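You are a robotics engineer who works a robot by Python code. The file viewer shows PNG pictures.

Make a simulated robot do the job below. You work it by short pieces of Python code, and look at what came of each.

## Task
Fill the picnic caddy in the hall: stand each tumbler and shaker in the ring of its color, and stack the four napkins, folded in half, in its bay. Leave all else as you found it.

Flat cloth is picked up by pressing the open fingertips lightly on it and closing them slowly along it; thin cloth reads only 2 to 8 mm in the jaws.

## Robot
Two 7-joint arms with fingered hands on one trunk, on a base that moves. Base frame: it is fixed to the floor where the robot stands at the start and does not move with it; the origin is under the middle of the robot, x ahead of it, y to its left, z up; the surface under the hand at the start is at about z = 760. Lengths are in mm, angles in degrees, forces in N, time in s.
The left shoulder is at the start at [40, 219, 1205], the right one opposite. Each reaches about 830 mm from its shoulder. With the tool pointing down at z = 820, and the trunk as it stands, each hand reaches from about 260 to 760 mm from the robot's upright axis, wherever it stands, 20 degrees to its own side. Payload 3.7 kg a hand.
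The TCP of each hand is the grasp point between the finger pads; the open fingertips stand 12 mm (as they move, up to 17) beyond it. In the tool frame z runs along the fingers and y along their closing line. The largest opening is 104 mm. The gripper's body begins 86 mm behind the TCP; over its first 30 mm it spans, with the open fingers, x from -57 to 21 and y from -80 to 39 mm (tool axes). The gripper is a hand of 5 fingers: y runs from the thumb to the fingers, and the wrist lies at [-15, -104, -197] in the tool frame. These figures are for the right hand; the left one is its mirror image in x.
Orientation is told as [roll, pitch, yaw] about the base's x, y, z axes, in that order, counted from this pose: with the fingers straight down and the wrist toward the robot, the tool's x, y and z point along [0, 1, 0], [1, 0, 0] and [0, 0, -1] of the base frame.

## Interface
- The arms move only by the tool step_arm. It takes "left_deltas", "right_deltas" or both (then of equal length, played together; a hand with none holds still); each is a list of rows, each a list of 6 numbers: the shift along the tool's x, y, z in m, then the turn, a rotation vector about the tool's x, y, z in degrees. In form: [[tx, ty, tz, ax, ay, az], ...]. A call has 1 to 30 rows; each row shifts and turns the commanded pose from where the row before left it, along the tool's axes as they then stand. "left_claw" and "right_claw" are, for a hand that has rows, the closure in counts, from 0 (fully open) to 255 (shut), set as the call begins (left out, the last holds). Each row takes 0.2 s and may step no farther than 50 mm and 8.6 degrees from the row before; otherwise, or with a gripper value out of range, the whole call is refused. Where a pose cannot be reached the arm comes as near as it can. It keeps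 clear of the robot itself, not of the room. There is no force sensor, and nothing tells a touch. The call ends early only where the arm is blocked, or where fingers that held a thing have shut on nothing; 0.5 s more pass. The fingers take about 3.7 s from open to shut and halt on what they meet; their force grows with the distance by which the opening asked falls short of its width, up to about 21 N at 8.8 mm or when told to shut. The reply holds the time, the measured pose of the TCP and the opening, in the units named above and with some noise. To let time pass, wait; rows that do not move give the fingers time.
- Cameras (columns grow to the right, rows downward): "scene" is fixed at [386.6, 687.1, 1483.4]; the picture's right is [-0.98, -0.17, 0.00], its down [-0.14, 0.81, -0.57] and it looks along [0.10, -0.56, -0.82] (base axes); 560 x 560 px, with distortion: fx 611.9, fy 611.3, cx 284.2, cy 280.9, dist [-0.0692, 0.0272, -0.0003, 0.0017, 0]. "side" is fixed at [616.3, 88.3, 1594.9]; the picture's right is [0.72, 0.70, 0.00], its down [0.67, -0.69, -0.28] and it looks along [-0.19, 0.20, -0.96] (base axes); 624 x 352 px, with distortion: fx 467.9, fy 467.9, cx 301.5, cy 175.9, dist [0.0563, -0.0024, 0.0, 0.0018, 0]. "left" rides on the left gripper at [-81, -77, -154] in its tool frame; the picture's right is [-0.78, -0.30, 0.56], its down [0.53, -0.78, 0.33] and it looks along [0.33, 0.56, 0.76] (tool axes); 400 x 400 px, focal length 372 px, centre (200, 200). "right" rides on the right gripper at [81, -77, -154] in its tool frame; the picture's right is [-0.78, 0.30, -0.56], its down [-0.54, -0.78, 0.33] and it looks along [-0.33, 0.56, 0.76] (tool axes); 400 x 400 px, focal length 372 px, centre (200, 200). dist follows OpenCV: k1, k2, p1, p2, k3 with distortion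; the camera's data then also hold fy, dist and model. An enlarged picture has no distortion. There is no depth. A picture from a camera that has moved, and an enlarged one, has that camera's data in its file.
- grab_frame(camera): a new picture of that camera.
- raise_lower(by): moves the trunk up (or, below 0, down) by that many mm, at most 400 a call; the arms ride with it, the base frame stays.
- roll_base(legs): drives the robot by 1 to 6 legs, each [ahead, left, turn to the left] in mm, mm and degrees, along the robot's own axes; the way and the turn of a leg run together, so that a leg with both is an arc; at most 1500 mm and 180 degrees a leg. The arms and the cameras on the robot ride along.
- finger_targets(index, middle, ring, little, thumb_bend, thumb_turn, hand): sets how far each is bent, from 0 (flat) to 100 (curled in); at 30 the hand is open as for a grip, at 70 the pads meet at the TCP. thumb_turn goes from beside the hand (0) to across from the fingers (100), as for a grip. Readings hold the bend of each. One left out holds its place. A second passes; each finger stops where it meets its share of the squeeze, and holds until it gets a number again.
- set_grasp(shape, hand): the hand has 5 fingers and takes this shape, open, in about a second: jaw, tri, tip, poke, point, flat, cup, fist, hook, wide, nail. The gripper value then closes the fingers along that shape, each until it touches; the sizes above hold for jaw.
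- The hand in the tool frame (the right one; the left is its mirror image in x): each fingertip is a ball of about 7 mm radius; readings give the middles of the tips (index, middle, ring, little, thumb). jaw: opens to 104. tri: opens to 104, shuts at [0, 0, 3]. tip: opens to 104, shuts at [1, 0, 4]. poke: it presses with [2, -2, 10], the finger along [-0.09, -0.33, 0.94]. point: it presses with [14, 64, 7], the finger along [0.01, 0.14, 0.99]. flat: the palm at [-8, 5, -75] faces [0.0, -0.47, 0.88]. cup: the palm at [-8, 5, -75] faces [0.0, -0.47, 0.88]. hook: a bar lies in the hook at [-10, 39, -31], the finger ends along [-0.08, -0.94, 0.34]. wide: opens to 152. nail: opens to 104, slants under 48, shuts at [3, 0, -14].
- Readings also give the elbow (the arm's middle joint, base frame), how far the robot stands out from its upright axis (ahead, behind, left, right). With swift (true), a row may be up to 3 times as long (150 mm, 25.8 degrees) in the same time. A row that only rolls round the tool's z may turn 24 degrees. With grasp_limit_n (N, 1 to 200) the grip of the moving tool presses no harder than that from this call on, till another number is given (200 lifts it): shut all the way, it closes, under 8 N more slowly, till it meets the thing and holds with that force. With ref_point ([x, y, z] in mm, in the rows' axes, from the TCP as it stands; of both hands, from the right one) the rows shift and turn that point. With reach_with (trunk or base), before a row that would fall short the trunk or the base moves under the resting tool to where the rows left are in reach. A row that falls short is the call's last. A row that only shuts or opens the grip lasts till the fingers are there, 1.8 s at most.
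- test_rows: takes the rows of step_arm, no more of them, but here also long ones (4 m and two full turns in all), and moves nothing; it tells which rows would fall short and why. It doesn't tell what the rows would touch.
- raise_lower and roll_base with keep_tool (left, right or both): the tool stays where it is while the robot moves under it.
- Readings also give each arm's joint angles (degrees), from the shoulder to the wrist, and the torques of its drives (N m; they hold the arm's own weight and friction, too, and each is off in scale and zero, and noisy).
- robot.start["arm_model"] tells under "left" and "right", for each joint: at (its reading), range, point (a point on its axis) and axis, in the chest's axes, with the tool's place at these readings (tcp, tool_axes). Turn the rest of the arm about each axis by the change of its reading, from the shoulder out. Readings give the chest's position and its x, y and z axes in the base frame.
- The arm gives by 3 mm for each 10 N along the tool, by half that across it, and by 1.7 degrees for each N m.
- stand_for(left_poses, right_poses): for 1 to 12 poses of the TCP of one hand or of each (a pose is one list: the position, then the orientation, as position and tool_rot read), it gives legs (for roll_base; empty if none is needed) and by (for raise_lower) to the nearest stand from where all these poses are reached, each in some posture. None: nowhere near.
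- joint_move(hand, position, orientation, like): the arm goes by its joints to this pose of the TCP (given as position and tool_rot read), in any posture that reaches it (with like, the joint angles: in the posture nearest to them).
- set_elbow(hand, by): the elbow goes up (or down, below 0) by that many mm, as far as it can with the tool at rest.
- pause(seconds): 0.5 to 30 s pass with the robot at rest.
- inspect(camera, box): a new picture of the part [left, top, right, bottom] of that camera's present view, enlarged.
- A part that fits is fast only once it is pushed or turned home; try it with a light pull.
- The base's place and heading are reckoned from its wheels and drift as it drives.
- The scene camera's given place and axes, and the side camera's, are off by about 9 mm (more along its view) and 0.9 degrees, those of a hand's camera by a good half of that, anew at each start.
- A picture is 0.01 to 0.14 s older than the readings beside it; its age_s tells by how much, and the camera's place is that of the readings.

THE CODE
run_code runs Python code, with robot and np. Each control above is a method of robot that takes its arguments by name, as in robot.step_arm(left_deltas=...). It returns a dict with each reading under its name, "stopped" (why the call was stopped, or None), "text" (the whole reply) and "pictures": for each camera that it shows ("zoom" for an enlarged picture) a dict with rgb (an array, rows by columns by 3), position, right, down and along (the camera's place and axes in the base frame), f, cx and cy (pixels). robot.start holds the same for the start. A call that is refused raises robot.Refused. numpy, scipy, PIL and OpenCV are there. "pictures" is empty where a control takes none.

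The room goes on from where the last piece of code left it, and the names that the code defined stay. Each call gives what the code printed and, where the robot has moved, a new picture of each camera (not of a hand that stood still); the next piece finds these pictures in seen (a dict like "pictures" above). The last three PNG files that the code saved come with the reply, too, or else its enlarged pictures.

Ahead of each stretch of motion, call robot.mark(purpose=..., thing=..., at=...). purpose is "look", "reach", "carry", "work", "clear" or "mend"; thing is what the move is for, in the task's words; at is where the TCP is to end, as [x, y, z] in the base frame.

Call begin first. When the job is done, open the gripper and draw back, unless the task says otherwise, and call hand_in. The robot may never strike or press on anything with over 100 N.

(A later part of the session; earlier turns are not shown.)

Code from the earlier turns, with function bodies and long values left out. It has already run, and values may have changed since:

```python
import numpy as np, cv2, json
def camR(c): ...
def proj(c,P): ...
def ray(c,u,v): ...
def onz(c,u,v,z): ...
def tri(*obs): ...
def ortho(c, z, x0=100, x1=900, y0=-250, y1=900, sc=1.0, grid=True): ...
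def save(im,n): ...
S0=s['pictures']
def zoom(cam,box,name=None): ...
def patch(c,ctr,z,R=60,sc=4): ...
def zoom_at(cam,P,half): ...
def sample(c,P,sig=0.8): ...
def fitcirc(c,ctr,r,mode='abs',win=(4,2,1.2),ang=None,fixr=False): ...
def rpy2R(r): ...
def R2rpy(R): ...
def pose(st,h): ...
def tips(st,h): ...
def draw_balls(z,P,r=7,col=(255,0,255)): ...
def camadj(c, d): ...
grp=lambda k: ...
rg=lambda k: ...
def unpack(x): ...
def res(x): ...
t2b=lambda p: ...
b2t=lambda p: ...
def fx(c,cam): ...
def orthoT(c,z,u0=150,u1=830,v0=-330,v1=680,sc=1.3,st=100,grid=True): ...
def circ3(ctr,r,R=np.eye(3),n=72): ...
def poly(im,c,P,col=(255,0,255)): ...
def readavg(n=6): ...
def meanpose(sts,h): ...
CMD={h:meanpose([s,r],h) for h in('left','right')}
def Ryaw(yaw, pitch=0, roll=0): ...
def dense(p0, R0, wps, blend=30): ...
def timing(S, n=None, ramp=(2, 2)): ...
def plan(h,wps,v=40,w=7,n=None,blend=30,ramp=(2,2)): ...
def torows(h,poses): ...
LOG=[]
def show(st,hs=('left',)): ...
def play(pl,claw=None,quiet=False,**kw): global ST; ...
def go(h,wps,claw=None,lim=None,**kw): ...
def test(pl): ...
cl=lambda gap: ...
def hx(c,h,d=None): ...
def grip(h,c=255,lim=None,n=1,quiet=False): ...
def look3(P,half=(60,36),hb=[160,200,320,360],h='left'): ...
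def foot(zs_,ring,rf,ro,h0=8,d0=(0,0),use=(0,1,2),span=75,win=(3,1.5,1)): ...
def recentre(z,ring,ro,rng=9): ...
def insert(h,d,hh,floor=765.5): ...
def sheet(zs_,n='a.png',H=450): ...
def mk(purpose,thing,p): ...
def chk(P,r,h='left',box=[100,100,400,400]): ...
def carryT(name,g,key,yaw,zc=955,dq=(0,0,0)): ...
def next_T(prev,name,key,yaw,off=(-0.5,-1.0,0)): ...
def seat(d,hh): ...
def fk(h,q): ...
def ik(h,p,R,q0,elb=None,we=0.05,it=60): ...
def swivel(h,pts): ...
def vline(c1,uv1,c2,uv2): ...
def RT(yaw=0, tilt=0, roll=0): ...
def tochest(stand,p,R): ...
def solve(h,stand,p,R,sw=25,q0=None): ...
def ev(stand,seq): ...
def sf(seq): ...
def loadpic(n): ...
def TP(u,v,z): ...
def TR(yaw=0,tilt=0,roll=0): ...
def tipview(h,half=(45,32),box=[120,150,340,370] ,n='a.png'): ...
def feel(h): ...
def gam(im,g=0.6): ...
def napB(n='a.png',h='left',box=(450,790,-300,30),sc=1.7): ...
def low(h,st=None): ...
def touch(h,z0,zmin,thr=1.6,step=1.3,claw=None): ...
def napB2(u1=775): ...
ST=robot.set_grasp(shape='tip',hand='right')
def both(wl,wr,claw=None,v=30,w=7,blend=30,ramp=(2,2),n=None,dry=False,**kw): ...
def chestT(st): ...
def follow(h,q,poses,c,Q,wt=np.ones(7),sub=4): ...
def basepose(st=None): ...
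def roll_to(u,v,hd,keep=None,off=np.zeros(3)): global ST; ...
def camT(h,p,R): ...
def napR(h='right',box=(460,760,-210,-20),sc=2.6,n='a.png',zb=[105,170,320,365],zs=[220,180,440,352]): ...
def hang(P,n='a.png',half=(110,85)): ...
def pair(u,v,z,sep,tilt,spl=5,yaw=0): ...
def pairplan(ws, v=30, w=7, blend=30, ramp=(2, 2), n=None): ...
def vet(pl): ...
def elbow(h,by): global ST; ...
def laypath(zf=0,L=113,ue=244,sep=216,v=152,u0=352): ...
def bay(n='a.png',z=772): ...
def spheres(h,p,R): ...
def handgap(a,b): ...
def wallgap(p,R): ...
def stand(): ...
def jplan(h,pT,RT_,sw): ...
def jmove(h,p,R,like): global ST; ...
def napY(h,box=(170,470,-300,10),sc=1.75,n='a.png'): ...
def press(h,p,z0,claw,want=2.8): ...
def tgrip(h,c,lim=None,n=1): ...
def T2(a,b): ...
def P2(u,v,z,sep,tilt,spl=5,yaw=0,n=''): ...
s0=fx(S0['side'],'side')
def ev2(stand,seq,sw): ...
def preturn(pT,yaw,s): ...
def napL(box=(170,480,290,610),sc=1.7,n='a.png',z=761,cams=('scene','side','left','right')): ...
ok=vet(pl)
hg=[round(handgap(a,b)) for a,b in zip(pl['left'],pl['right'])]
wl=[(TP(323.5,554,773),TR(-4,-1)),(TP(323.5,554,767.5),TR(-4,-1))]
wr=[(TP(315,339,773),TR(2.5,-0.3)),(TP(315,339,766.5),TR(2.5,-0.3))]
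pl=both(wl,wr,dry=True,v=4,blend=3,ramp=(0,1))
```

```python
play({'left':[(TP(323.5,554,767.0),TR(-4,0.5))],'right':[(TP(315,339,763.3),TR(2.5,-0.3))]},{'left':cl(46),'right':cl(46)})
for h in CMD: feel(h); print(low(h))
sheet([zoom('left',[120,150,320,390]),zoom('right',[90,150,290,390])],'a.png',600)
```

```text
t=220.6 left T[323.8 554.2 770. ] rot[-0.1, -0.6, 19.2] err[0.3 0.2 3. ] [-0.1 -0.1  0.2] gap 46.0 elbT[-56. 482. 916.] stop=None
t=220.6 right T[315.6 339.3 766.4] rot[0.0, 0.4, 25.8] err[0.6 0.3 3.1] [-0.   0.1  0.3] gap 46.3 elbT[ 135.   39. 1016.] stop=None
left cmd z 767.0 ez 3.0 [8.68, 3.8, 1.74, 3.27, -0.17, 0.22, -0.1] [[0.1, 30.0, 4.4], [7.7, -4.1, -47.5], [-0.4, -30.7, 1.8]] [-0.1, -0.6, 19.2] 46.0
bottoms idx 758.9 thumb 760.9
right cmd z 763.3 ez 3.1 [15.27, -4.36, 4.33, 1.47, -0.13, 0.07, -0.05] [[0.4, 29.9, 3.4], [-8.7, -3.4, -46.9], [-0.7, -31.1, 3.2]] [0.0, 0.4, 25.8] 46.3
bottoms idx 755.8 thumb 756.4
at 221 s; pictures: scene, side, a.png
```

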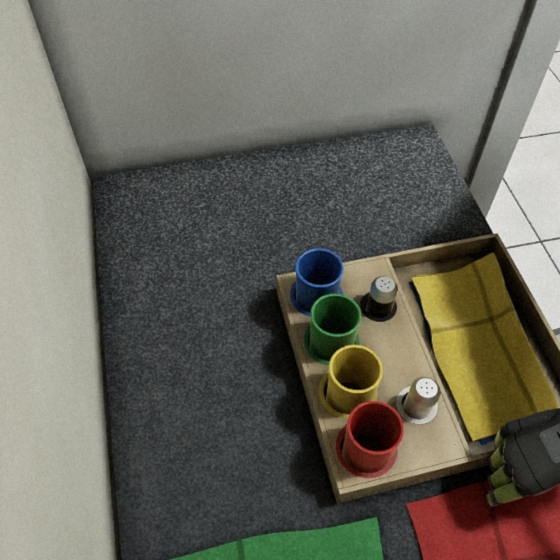

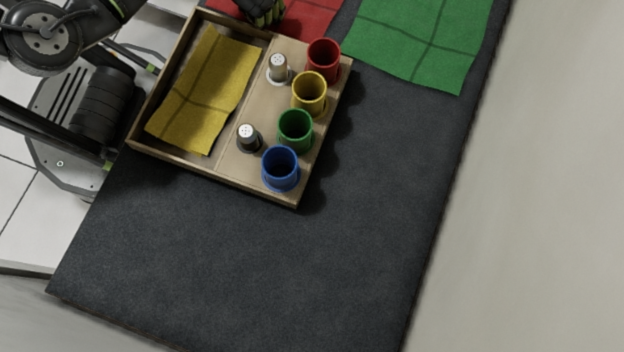

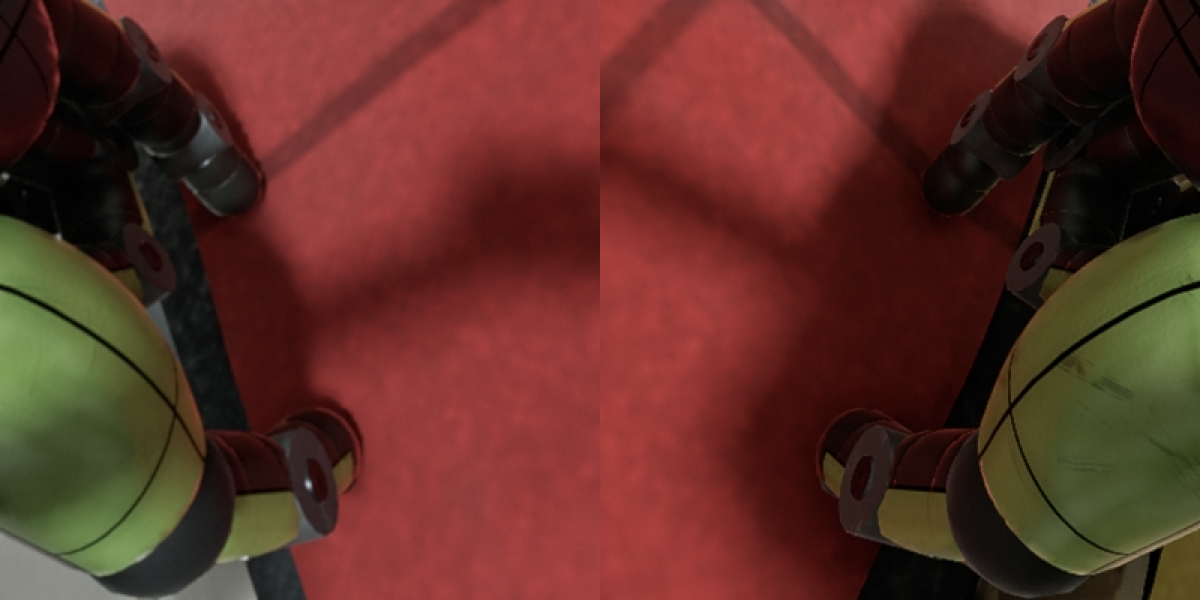

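```python
mk('work','red napkin',CMD['left'][0])
try: play({h:[CMD[h]]*2 for h in CMD},{'left':cl(24),'right':cl(24)},grasp_limit_n=7)
except RuntimeError: print('stop')
for h in CMD: feel(h); print(low(h))
V=napL(box=(230,480,290,600),sc=2.3)
sheet([{'rgb':gam(V['left']['rgb'],.7)},{'rgb':gam(V['right']['rgb'],.7)}],'b.png',700)
```

```text
t=222.3 left T[325.  554.8 768.6] rot[-0.1, -0.2, 19.1] err[1.5 0.8 1.6] [-0.2  0.3  0.1] gap 22.4 elbT[-55. 483. 916.] stop=stopped in row 1 (left hand): the held thing left the tool; the commanded pose is now the measured one
t=222.3 right T[315.  339.7 765.3] rot[0.0, 0.8, 25.8] err[-0.   0.7  2. ] [-0.2  0.5  0.3] gap 23.9 elbT[ 135.   39. 1016.] stop=stopped in row 1 (left hand): the held thing left the tool; the commanded pose is now the measured one
time_s: 222.3
left_position: [82.4, 637.7, 768.6]
left_tool_rot: [-0.1, -0.2, 19.1]
left_finger_gap: 22.4
left_shape: tip
left_bend: [70.0, 97.0, 98.0, 99.0, 62.0, 100.0]
left_fingertips: [[-2.0, 9.1, 1.9], [9.0, -4.2, -53.9], [25.5, -7.2, -60.0], [35.5, -6.4, -66.1], [-0.6, -13.3, 0.9]]
left_joint angles: [14.3, 15.6, 12.0, 86.6, 26.0, -69.1, -22.7]
left_joint torques: [10.39, 3.79, 2.62, 6.19, 0.34, 0.65, -0.07]
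left_elbow: [-238.9, 423.1, 916.0]
right_position: [157.2, 435.8, 765.3]
right_tool_rot: [0.0, 0.8, 25.8]
right_finger_gap: 23.9
right_shape: tip
right_bend: [70.0, 98.0, 99.0, 100.0, 60.0, 100.0]
right_fingertips: [[1.6, 10.6, 1.8], [-8.0, -3.9, -54.4], [-24.2, -7.1, -62.5], [-36.4, -8.1, -66.5], [0.7, -14.7, 1.1]]
right_joint angles: [51.7, -9.0, -84.6, 62.9, 14.8, -75.1, 82.1]
right_joint torques: [17.46, -4.71, 5.15, 2.85, -0.88, -0.02, 0.12]
right_elbow: [109.2, 89.0, 1015.9]
left joints allow a turn about the tool's z of: [90.0, -100.0]
right joints allow a turn about the tool's z of: [20.0, -110.0]
trunk travel left (down, up): [-444.0, 28.0]
robot x, y, heading: [-213.3, 90.4, 28.1]
stands out: [560.0, 310.0, 430.0, 280.0]
chest position: [-211.0, 91.1, 1206.2]
chest axes: [[0.8829, 0.4695, -0.0027], [-0.4695, 0.8829, -0.002], [0.0015, 0.003, 1.0]]
stopped in row 1 (left hand): the held thing left the tool; the commanded pose is now the measured one
stop
left cmd z 767.0 ez 1.6 [10.39, 3.79, 2.62, 6.19, 0.34, 0.65, -0.07] [[-2.0, 9.1, 1.9], [9.0, -4.2, -53.9], [-0.6, -13.3, 0.9]] [-0.1, -0.2, 19.1] 22.4
bottoms idx 759.7 thumb 760.7
right cmd z 763.3 ez 2.0 [17.46, -4.71, 5.15, 2.85, -0.88, -0.02, 0.12] [[1.6, 10.6, 1.8], [-8.0, -3.9, -54.4], [0.7, -14.7, 1.1]] [0.0, 0.8, 25.8] 23.9
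bottoms idx 756.4 thumb 757.4
at 223 s; pictures: scene, right, left, side, a.png, b.png
```

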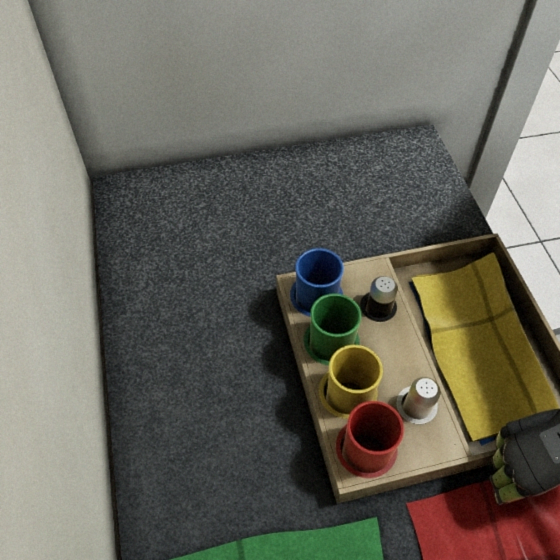

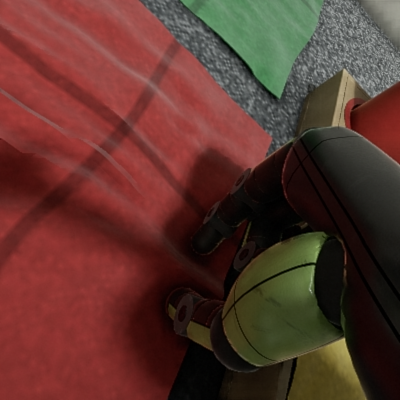

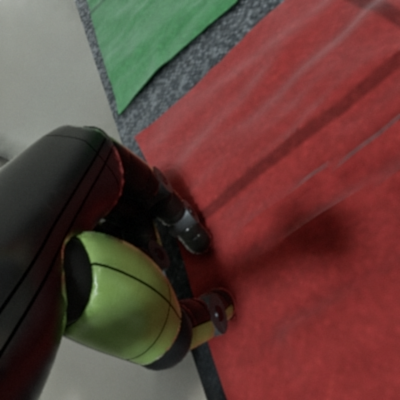

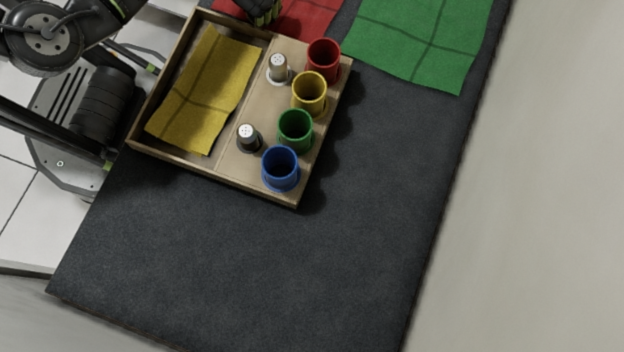

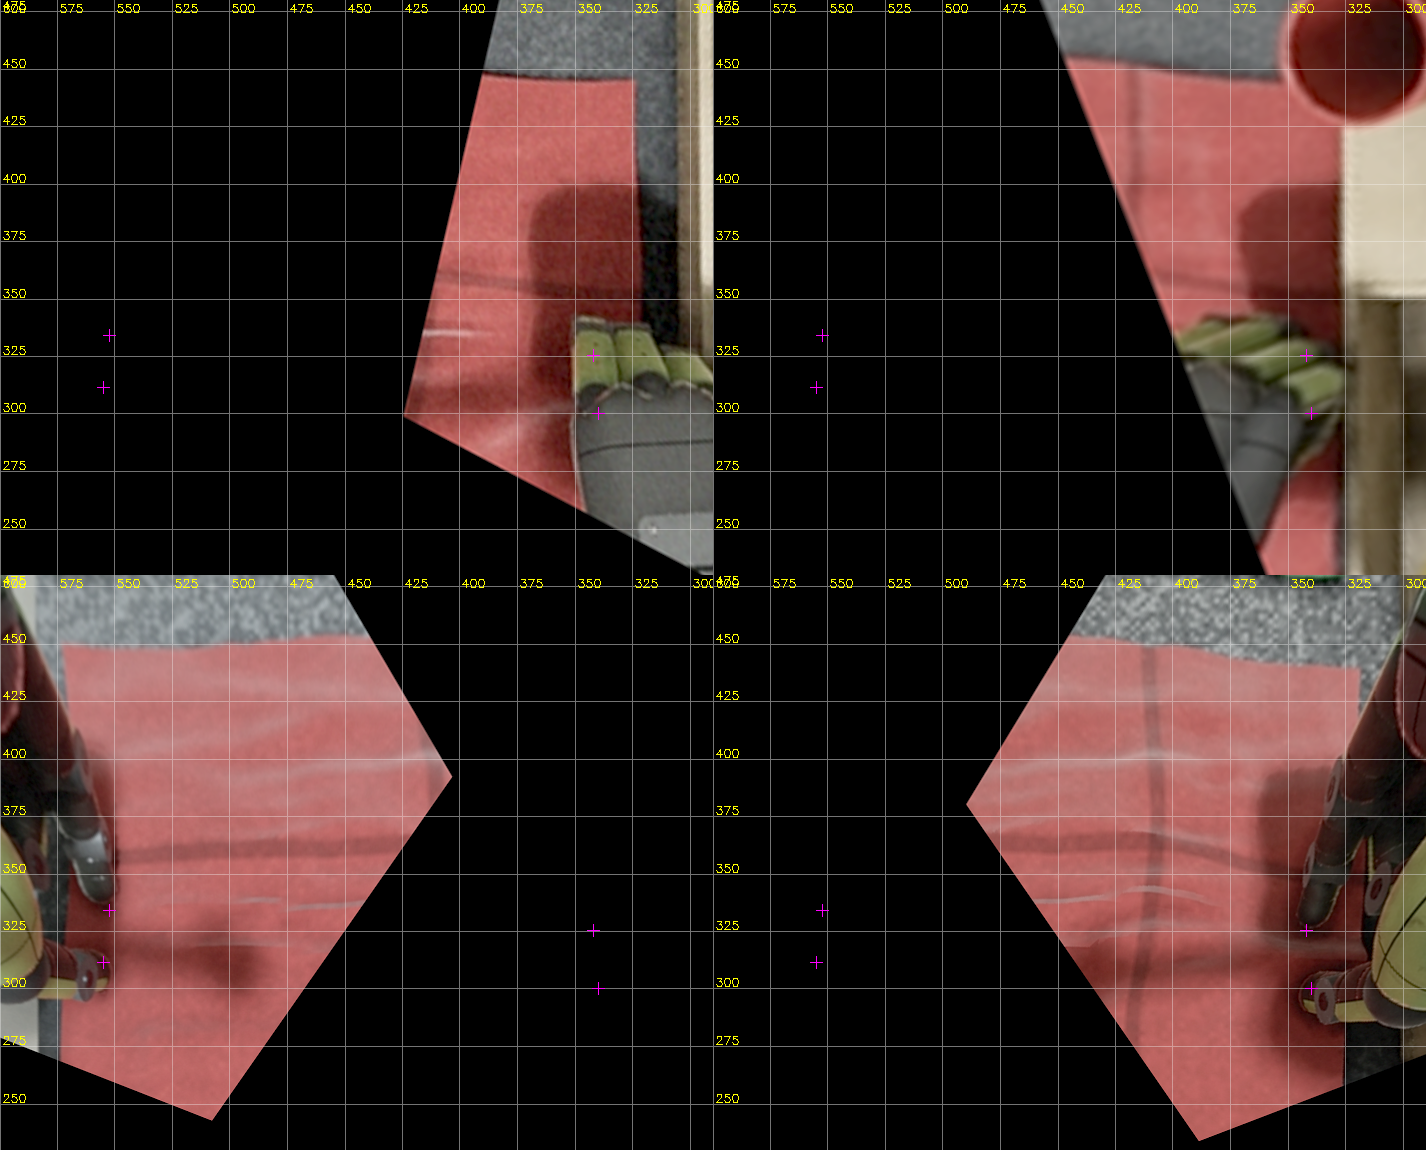

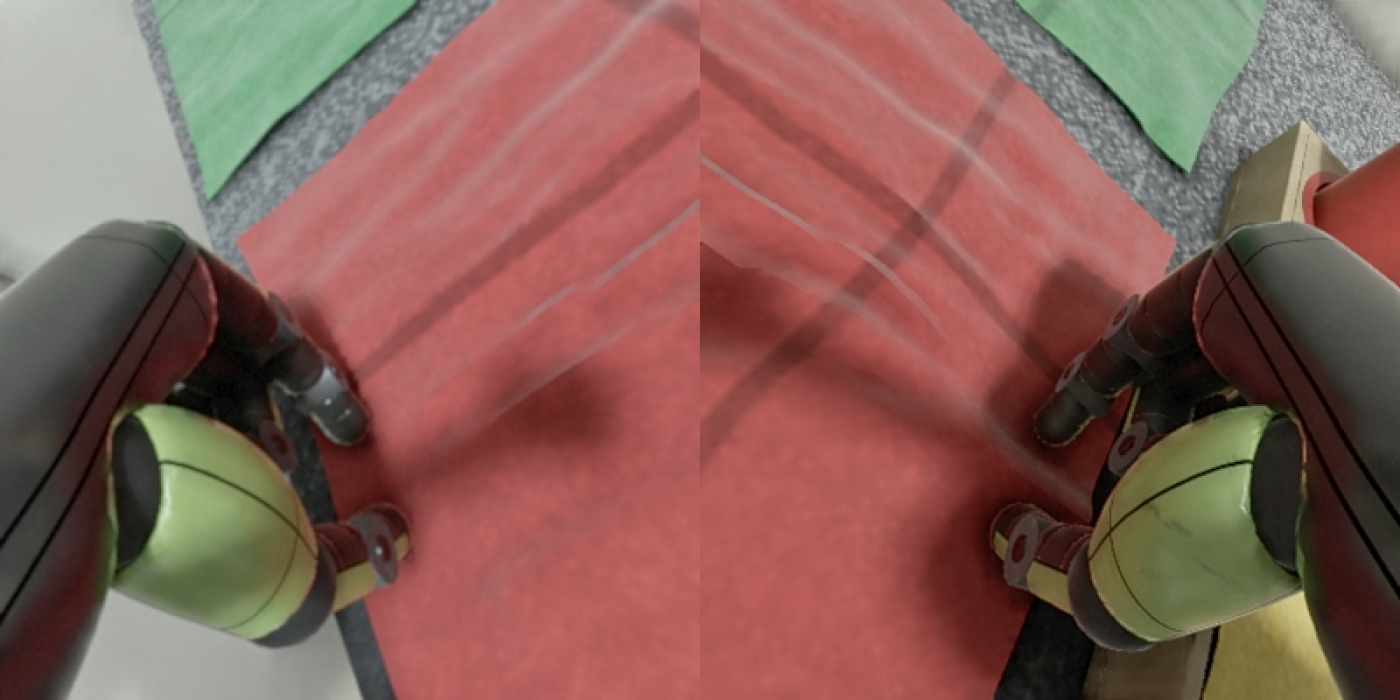

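```python
for h in CMD: CMD[h]=pose(ST,h)
zs_=fx(zoom('side',[190,0,350,60]),'side'); zc_=fx(zoom('scene',[400,420,560,560]),'scene')
a=gam(orthoT(zs_,761,170,470,300,460,3,25),.7); b=gam(orthoT(s0,761,170,470,300,460,3,25),.7); c=gam(orthoT(zc_,761,170,470,300,460,3,25),.7); d=gam(orthoT(fx(S0['scene'],'scene'),761,170,470,300,460,3,25),.7)
save(np.hstack([b,a,d,c]),'a.png')
zl=hx(zoom('left',[150,180,330,360]),'left'); zr=hx(zoom('right',[70,180,250,360]),'right')
sheet([{'rgb':gam(draw_balls(zl,tips(ST,'left')[[0,4]]),.55)},{'rgb':gam(draw_balls(zr,tips(ST,'right')[[0,4]]),.55)}],'b.png',750)
for s in LOG:
    if 174<s['time_s']<184 or 113<s['time_s']<119: print(s['time_s'],s['stopped'])
```

```text
113.3 None
113.8 None
114.2 None
115.3 None
116.4 None
118.2 None
174.3 None
175.3 None
177.5 stopped in row 1 (left hand): the held thing left the tool; the commanded pose is now the measured one
178.2 None
179.5 None
180.7 None
182.6 None
at 223 s; pictures: a.png, b.png
```

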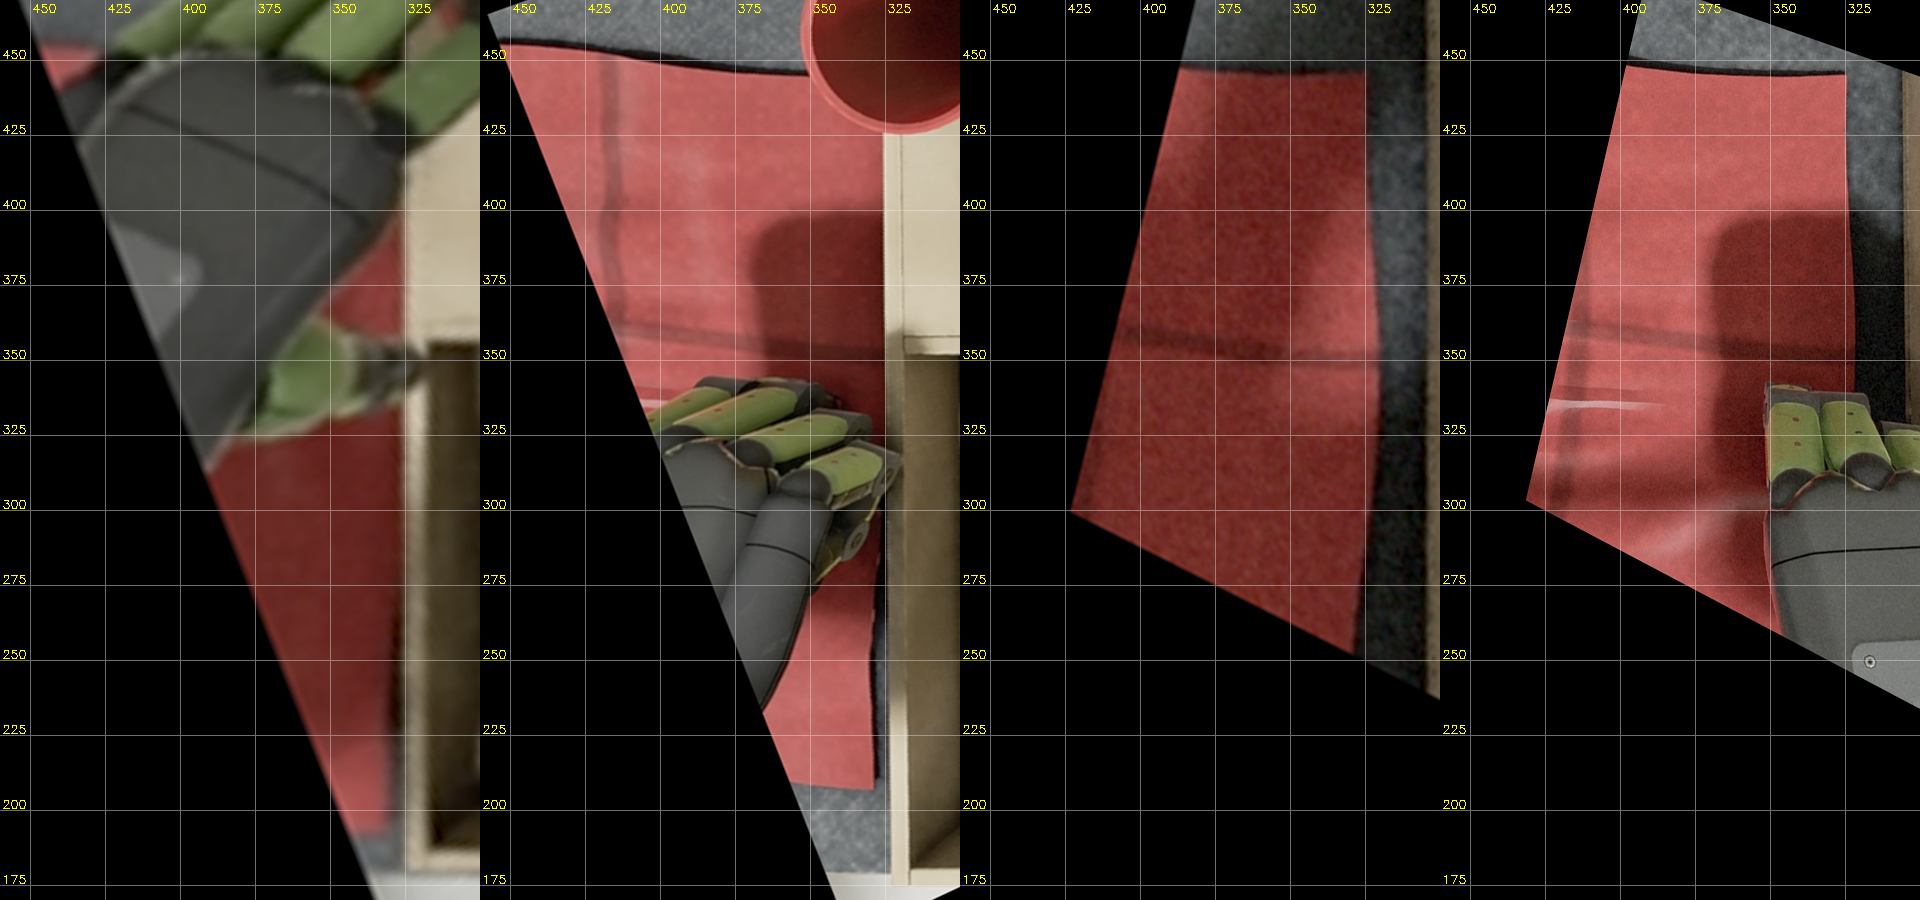

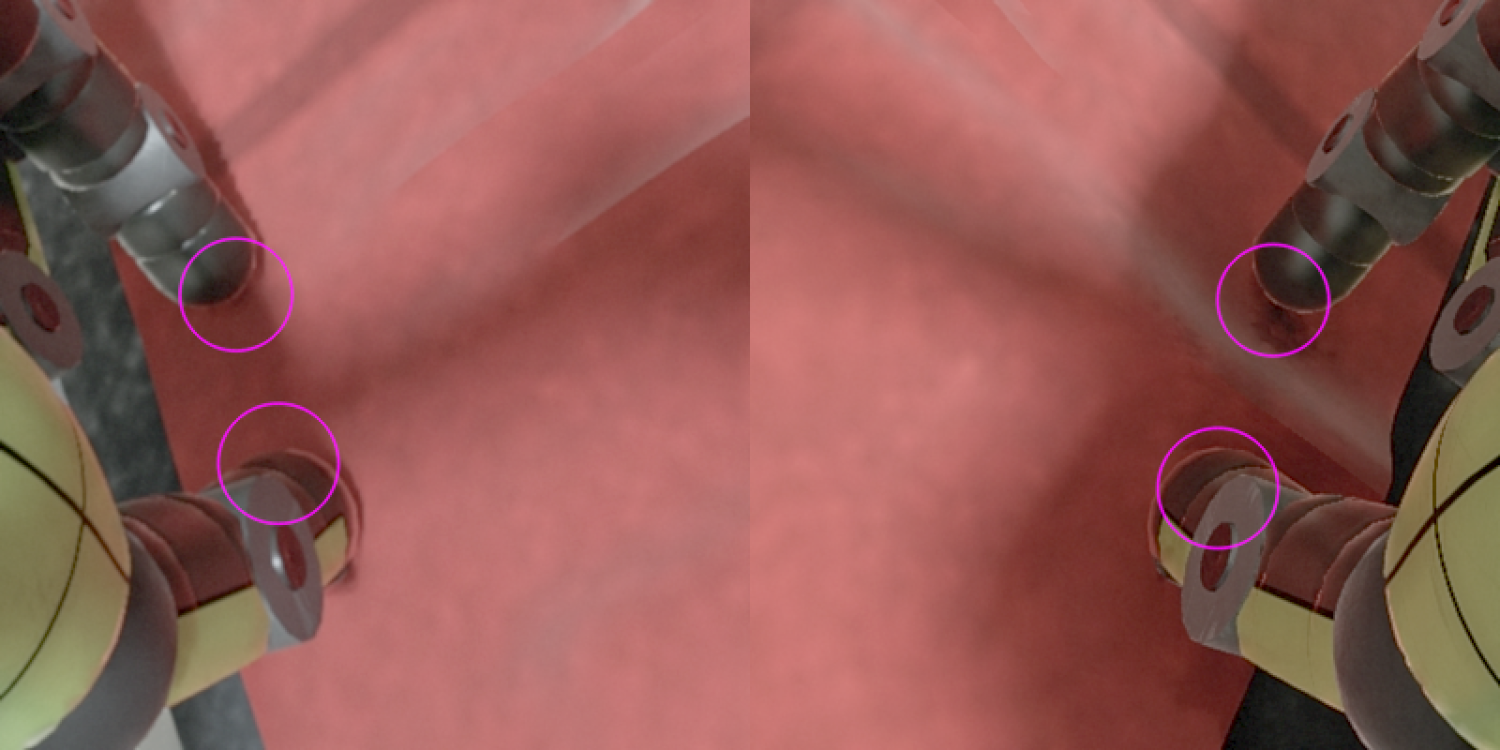

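```python
for s in LOG[-6:]: print(s['time_s'],list(s['pictures']))
st=robot.grab_frame(camera='left'); 
print([k for k in st.keys()])
for h in('left','right'): print(st.get(h+'_finger_gap'),st.get(h+'_fingertips'),st.get(h+'_bend'),st.get(h+'_position'))
zl=hx(zoom('left',[0,0,400,400]),'left'); zr=hx(zoom('right',[0,0,400,400]),'right')
def enh(im):
    g=cv2.cvtColor(im,cv2.COLOR_RGB2GRAY).astype(np.float32); g=(g-cv2.GaussianBlur(g,(0,0),25))*5+128; return np.clip(g,0,255).astype(np.uint8)
save(np.hstack([enh(orthoT(zl,761,230,470,420,600,3.2,25,grid=False)),enh(orthoT(zr,761,230,470,300,480,3.2,25,grid=False))]),'a.png')
```

```text
214.3 []
216.2 []
218.5 []
219.9 []
220.6 []
222.3 []
['stopped', 'text', 'taken', 'pictures']
None None None None
None None None None
at 223 s; pictures: a.png
```

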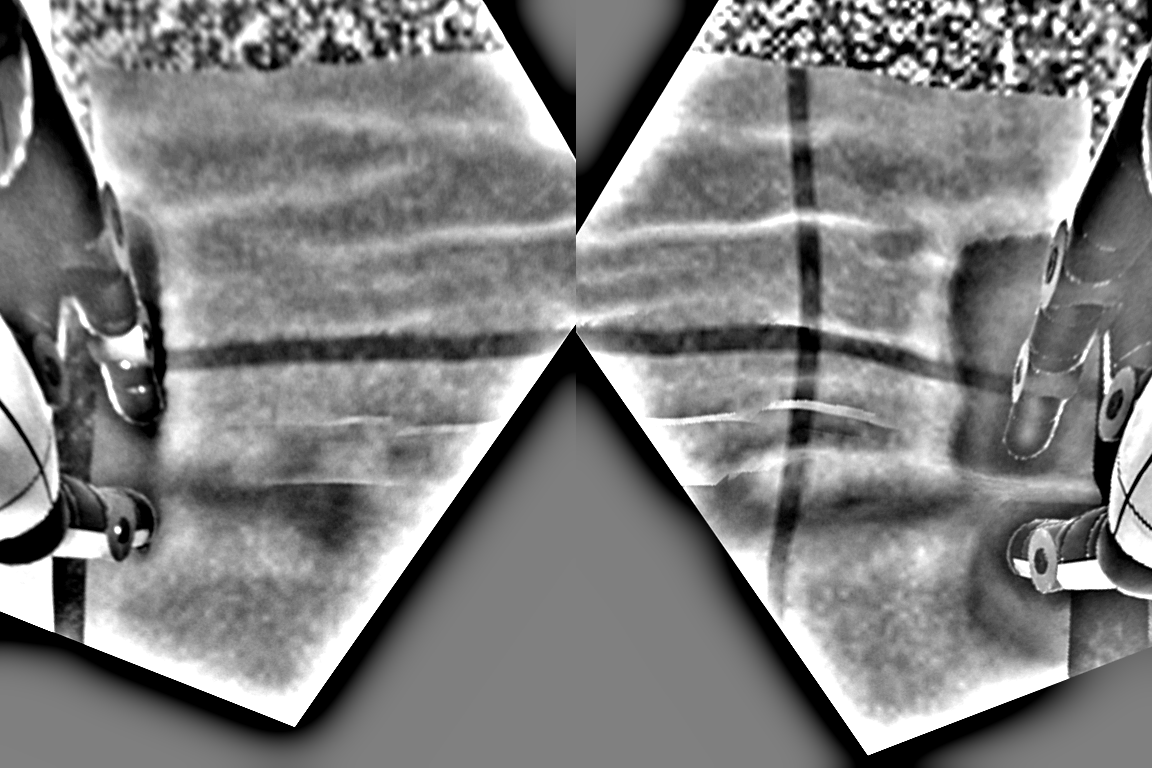

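```python
mk('mend','red napkin',TP(325.5,554,767))
RL,RR=TR(-4,-0.3),TR(2.5,-0.3)
play({'left':[(TP(325,554.5,776),RL)],'right':[(TP(317,339.5,773),RR)]},{'left':cl(24),'right':cl(24)},quiet=True)
play({'left':[(TP(325.5,554,z),RL) for z in (777,777,777,775,771,767.8,766.8)],'right':[(TP(u,339,z),RR) for u,z in ((320,774),(322,774),(322.5,774),(322.5,772),(322.5,768),(322.5,764.3),(322.5,763.3))]},{'left':cl(52),'right':cl(44)})
for h in CMD: feel(h); print(low(h))
V0=napL(box=(230,480,290,600),sc=2.3)
```

```text
t=225.3 left T[324.9 553.9 770. ] rot[-0.1, 0.0, 19.1] err[-0.6 -0.1  3.2] [ 0.  -0.3  0.1] gap 50.7 elbT[-53. 483. 917.] stop=None
t=225.3 right T[321.4 339.7 766.5] rot[0.0, 0.3, 25.9] err[-1.1  0.7  3.2] [-0.   0.   0.4] gap 44.3 elbT[ 135.   41. 1017.] stop=None
left cmd z 766.8 ez 3.2 [9.49, 3.95, 1.94, 3.73, 0.01, 0.35, -0.12] [[0.3, 33.2, 3.7], [8.5, -4.0, -47.2], [0.1, -34.3, 2.8]] [-0.1, 0.0, 19.1] 50.7
bottoms idx 759.3 thumb 760.2
right cmd z 763.3 ez 3.2 [15.51, -4.17, 4.13, 1.17, -0.21, -0.05, -0.12] [[-0.2, 29.4, 2.9], [-8.0, -3.1, -47.3], [0.5, -30.0, 2.9]] [0.0, 0.3, 25.9] 44.3
bottoms idx 756.4 thumb 756.8
at 225 s; pictures: scene, right, left, side, a.png
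```

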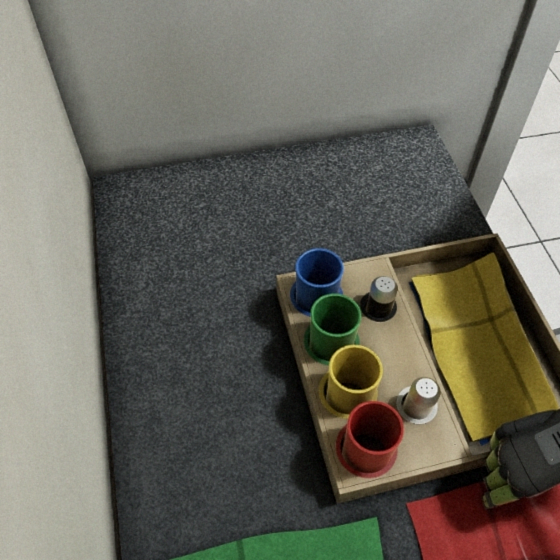

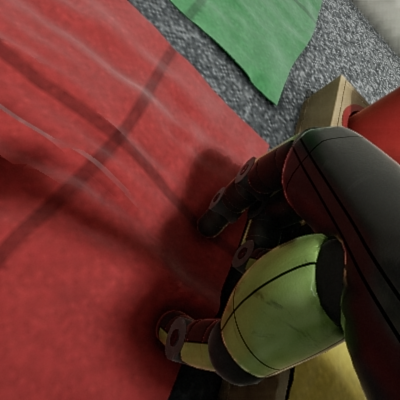

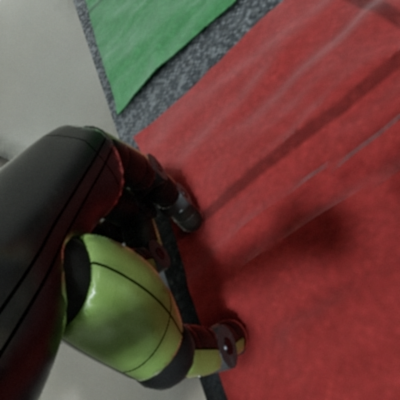

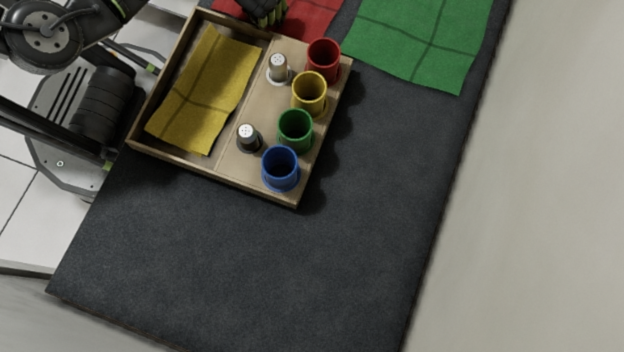

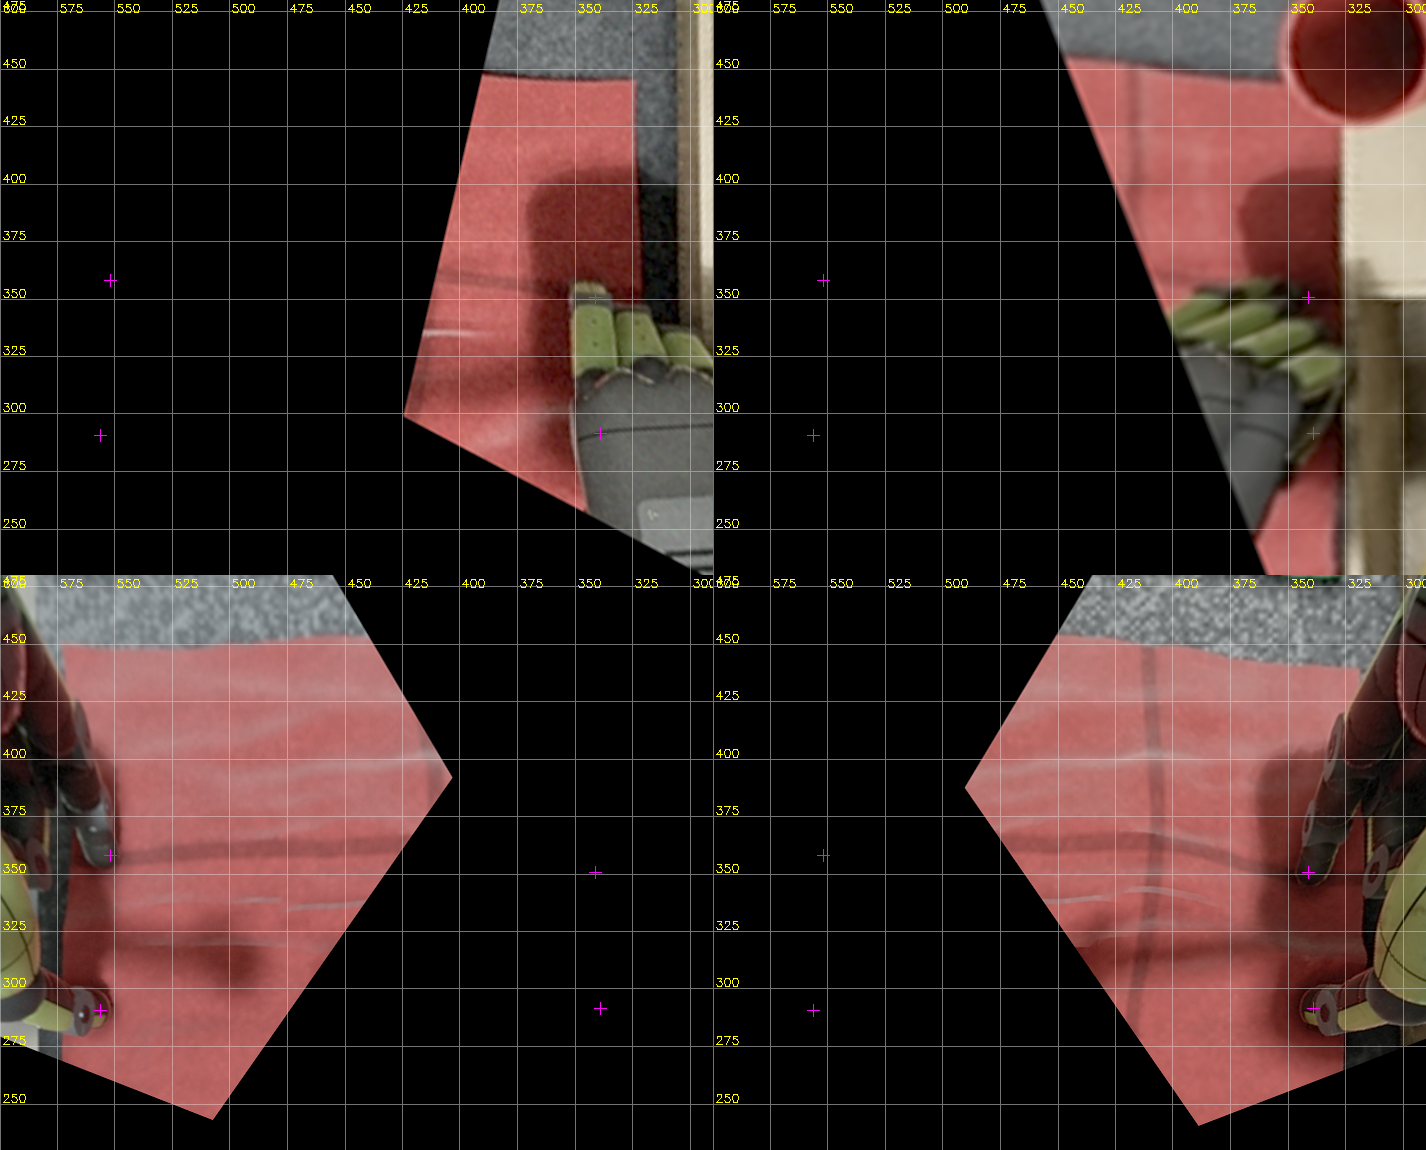

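```python
mk('work','red napkin',CMD['left'][0])
try: play({h:[CMD[h]]*2 for h in CMD},{'left':255,'right':255},grasp_limit_n=7,quiet=False)
except RuntimeError:
    for h in CMD: CMD[h]=pose(ST,h)
for h in CMD: feel(h); print(low(h),ST[h+'_bend'])
V=napL(box=(230,480,290,600),sc=2.3)
sheet([{'rgb':gam(V['left']['rgb'],.7)},{'rgb':gam(V['right']['rgb'],.7)}],'b.png',700)
```

```text
t=230.0 left T[325.4 553.9 771.6] rot[0.0, -0.2, 19.1] err[-0.1 -0.1  4.8] [ 0.2 -0.5  0.1] gap 0.0 elbT[-52. 483. 918.] stop=None
t=230.0 right T[319.2 341.  766.8] rot[0.1, 0.4, 25.5] err[-3.3  2.   3.5] [ 0.   0.1 -0. ] gap 0.0 elbT[ 133.   43. 1017.] stop=None
left cmd z 766.8 ez 4.8 [7.18, 3.28, 1.76, 2.64, -0.17, -0.15, -0.19] [[0.4, 12.4, 4.8], [8.7, -3.0, -53.2], [0.4, -4.3, 4.4]] [0.0, -0.2, 19.1] 0.0
bottoms idx 759.8 thumb 760.2 [63.0, 97.0, 99.0, 100.0, 32.0, 100.0]
right cmd z 763.3 ez 3.5 [16.85, -2.67, 4.47, 0.5, -1.18, -0.08, 0.03] [[3.3, -0.5, 3.7], [-9.0, -3.6, -56.8], [-1.0, -15.9, 2.8]] [0.1, 0.4, 25.5] 0.0
bottoms idx 756.1 thumb 757.1 [71.0, 100.0, 100.0, 100.0, 65.0, 100.0]
at 230 s; pictures: scene, right, left, side, a.png, b.png
```

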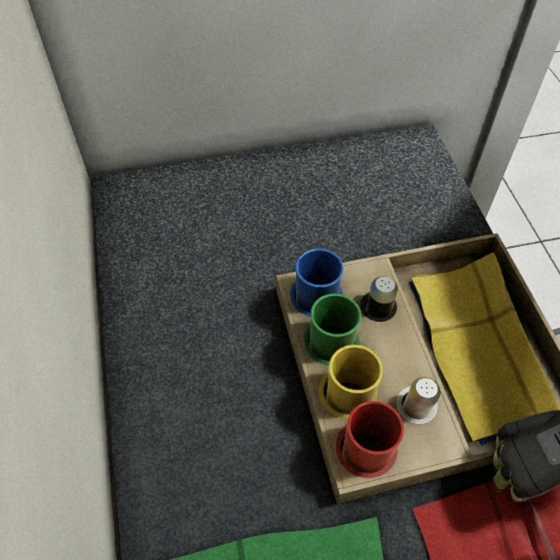

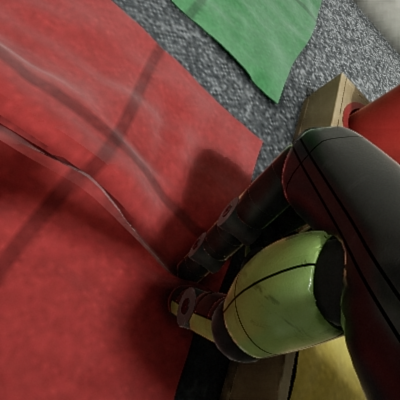

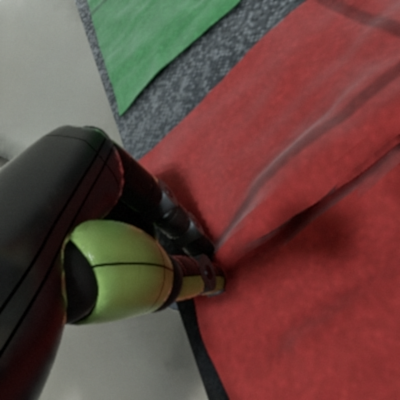

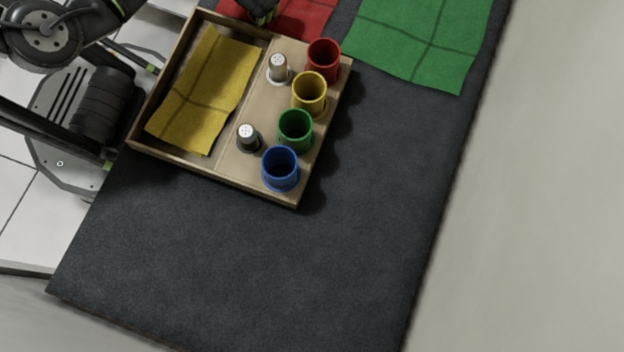

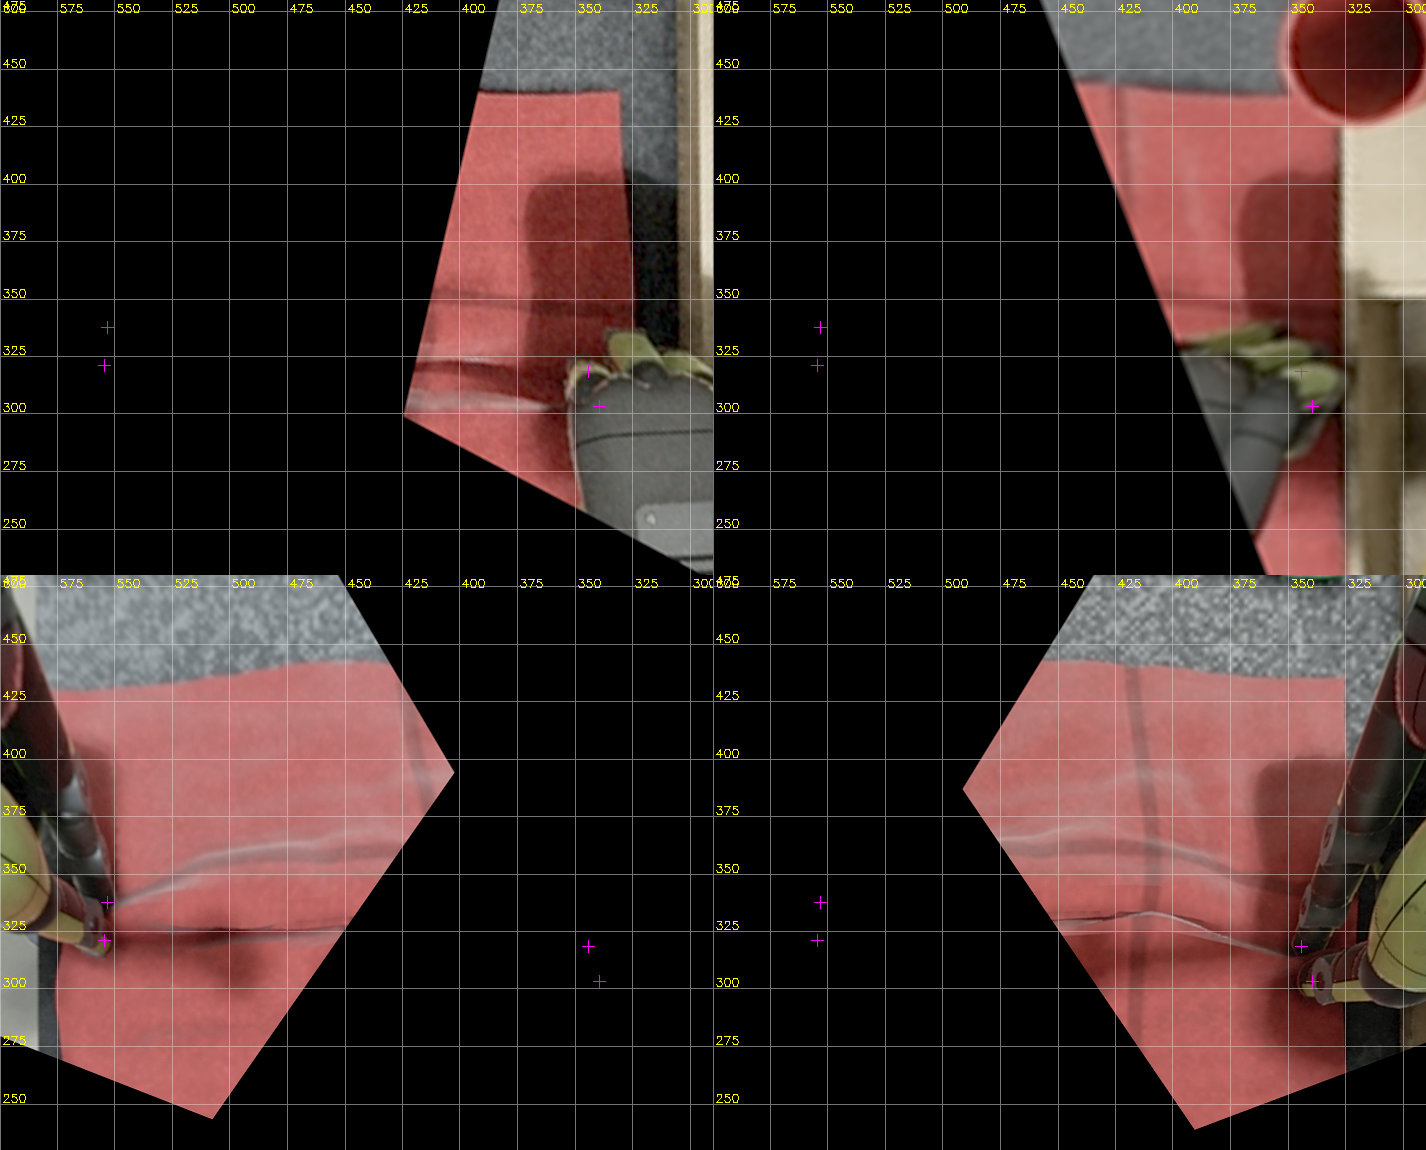

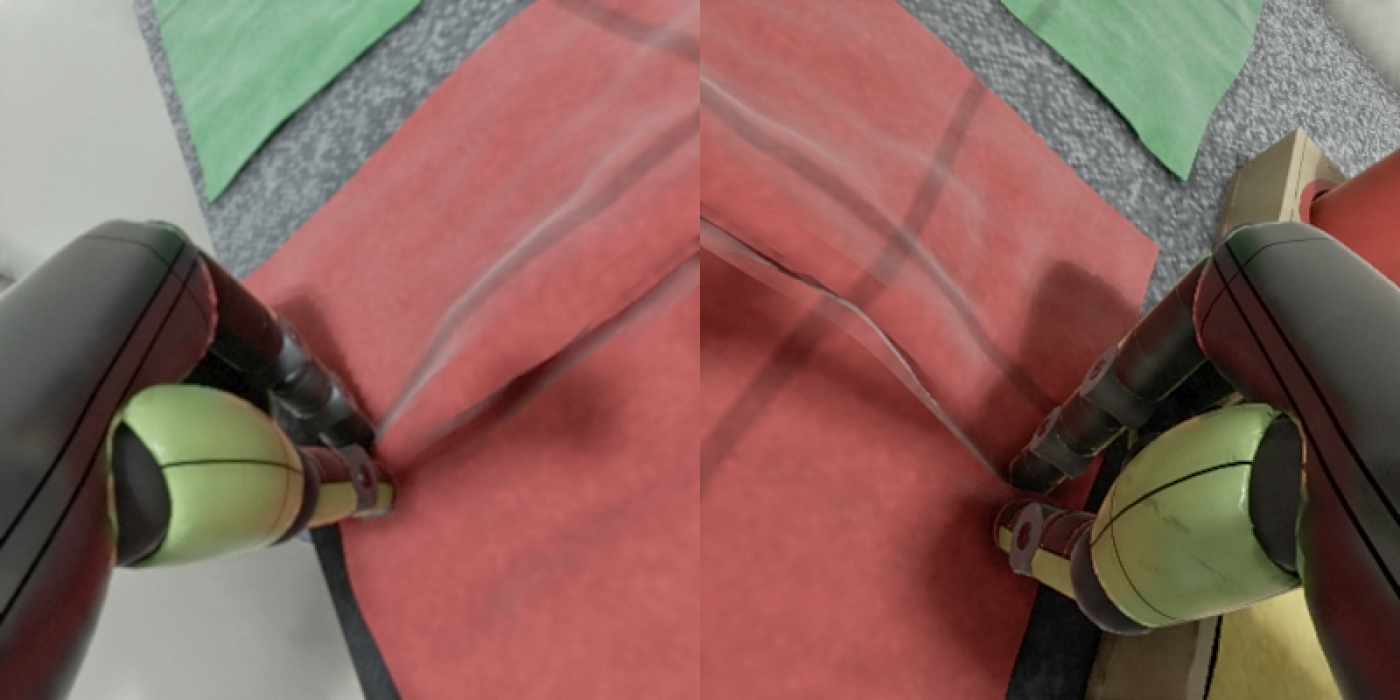

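```python
mk('carry','red napkin',TP(325,553,795))
pl={'left':[(TP(325.5,554-d,z),RL) for z,d in ((769.5,0),(772.5,0),(777,0),(783,.3),(790,.7),(795,1))],'right':[(TP(u,340+d,z),RR) for u,z,d in ((321.5,765.5,0),(321.5,768.5,0),(322,773,0),(323,779,0),(324,786,0),(325,791,0))]}
try: play(pl,{'left':255,'right':255},grasp_limit_n=7)
except RuntimeError:
    for h in CMD: CMD[h]=pose(ST,h)
for h in CMD: feel(h); print(low(h),ST[h+'_bend'])
V=napL(box=(180,480,290,600),sc=2.1)
sheet([{'rgb':gam(V['left']['rgb'],.7)},{'rgb':gam(V['right']['rgb'],.7)}],'b.png',700)
```

```text
t=231.6 left T[324.9 553.2 796.1] rot[-0.1, 0.2, 19.1] err[-0.6  0.2  1.1] [-0.1 -0.1  0.1] gap 0.0 elbT[-50. 487. 920.] stop=None
t=231.6 right T[323.8 340.  790.8] rot[-0.1, 0.2, 25.3] err[-1.2  0.  -0.2] [-0.  -0.1 -0.2] gap 0.7 elbT[ 149.   37. 1035.] stop=None
left cmd z 795.0 ez 1.1 [11.47, 4.5, 2.42, 5.53, 0.23, 0.65, -0.09] [[0.2, 12.0, 5.3], [8.0, -2.0, -58.4], [0.5, -2.2, 4.2]] [-0.1, 0.2, 19.1] 0.0
bottoms idx 783.8 thumb 784.9 [64.0, 100.0, 100.0, 100.0, 32.0, 100.0]
right cmd z 791.0 ez -0.2 [19.12, -5.06, 6.27, 2.48, -0.77, -0.03, 0.03] [[3.8, -1.1, 2.5], [-8.6, -3.5, -59.3], [0.2, -13.8, 3.0]] [-0.1, 0.2, 25.3] 0.7
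bottoms idx 781.3 thumb 780.8 [72.0, 100.0, 100.0, 100.0, 66.0, 100.0]
at 232 s; pictures: scene, right, left, side, a.png, b.png
```

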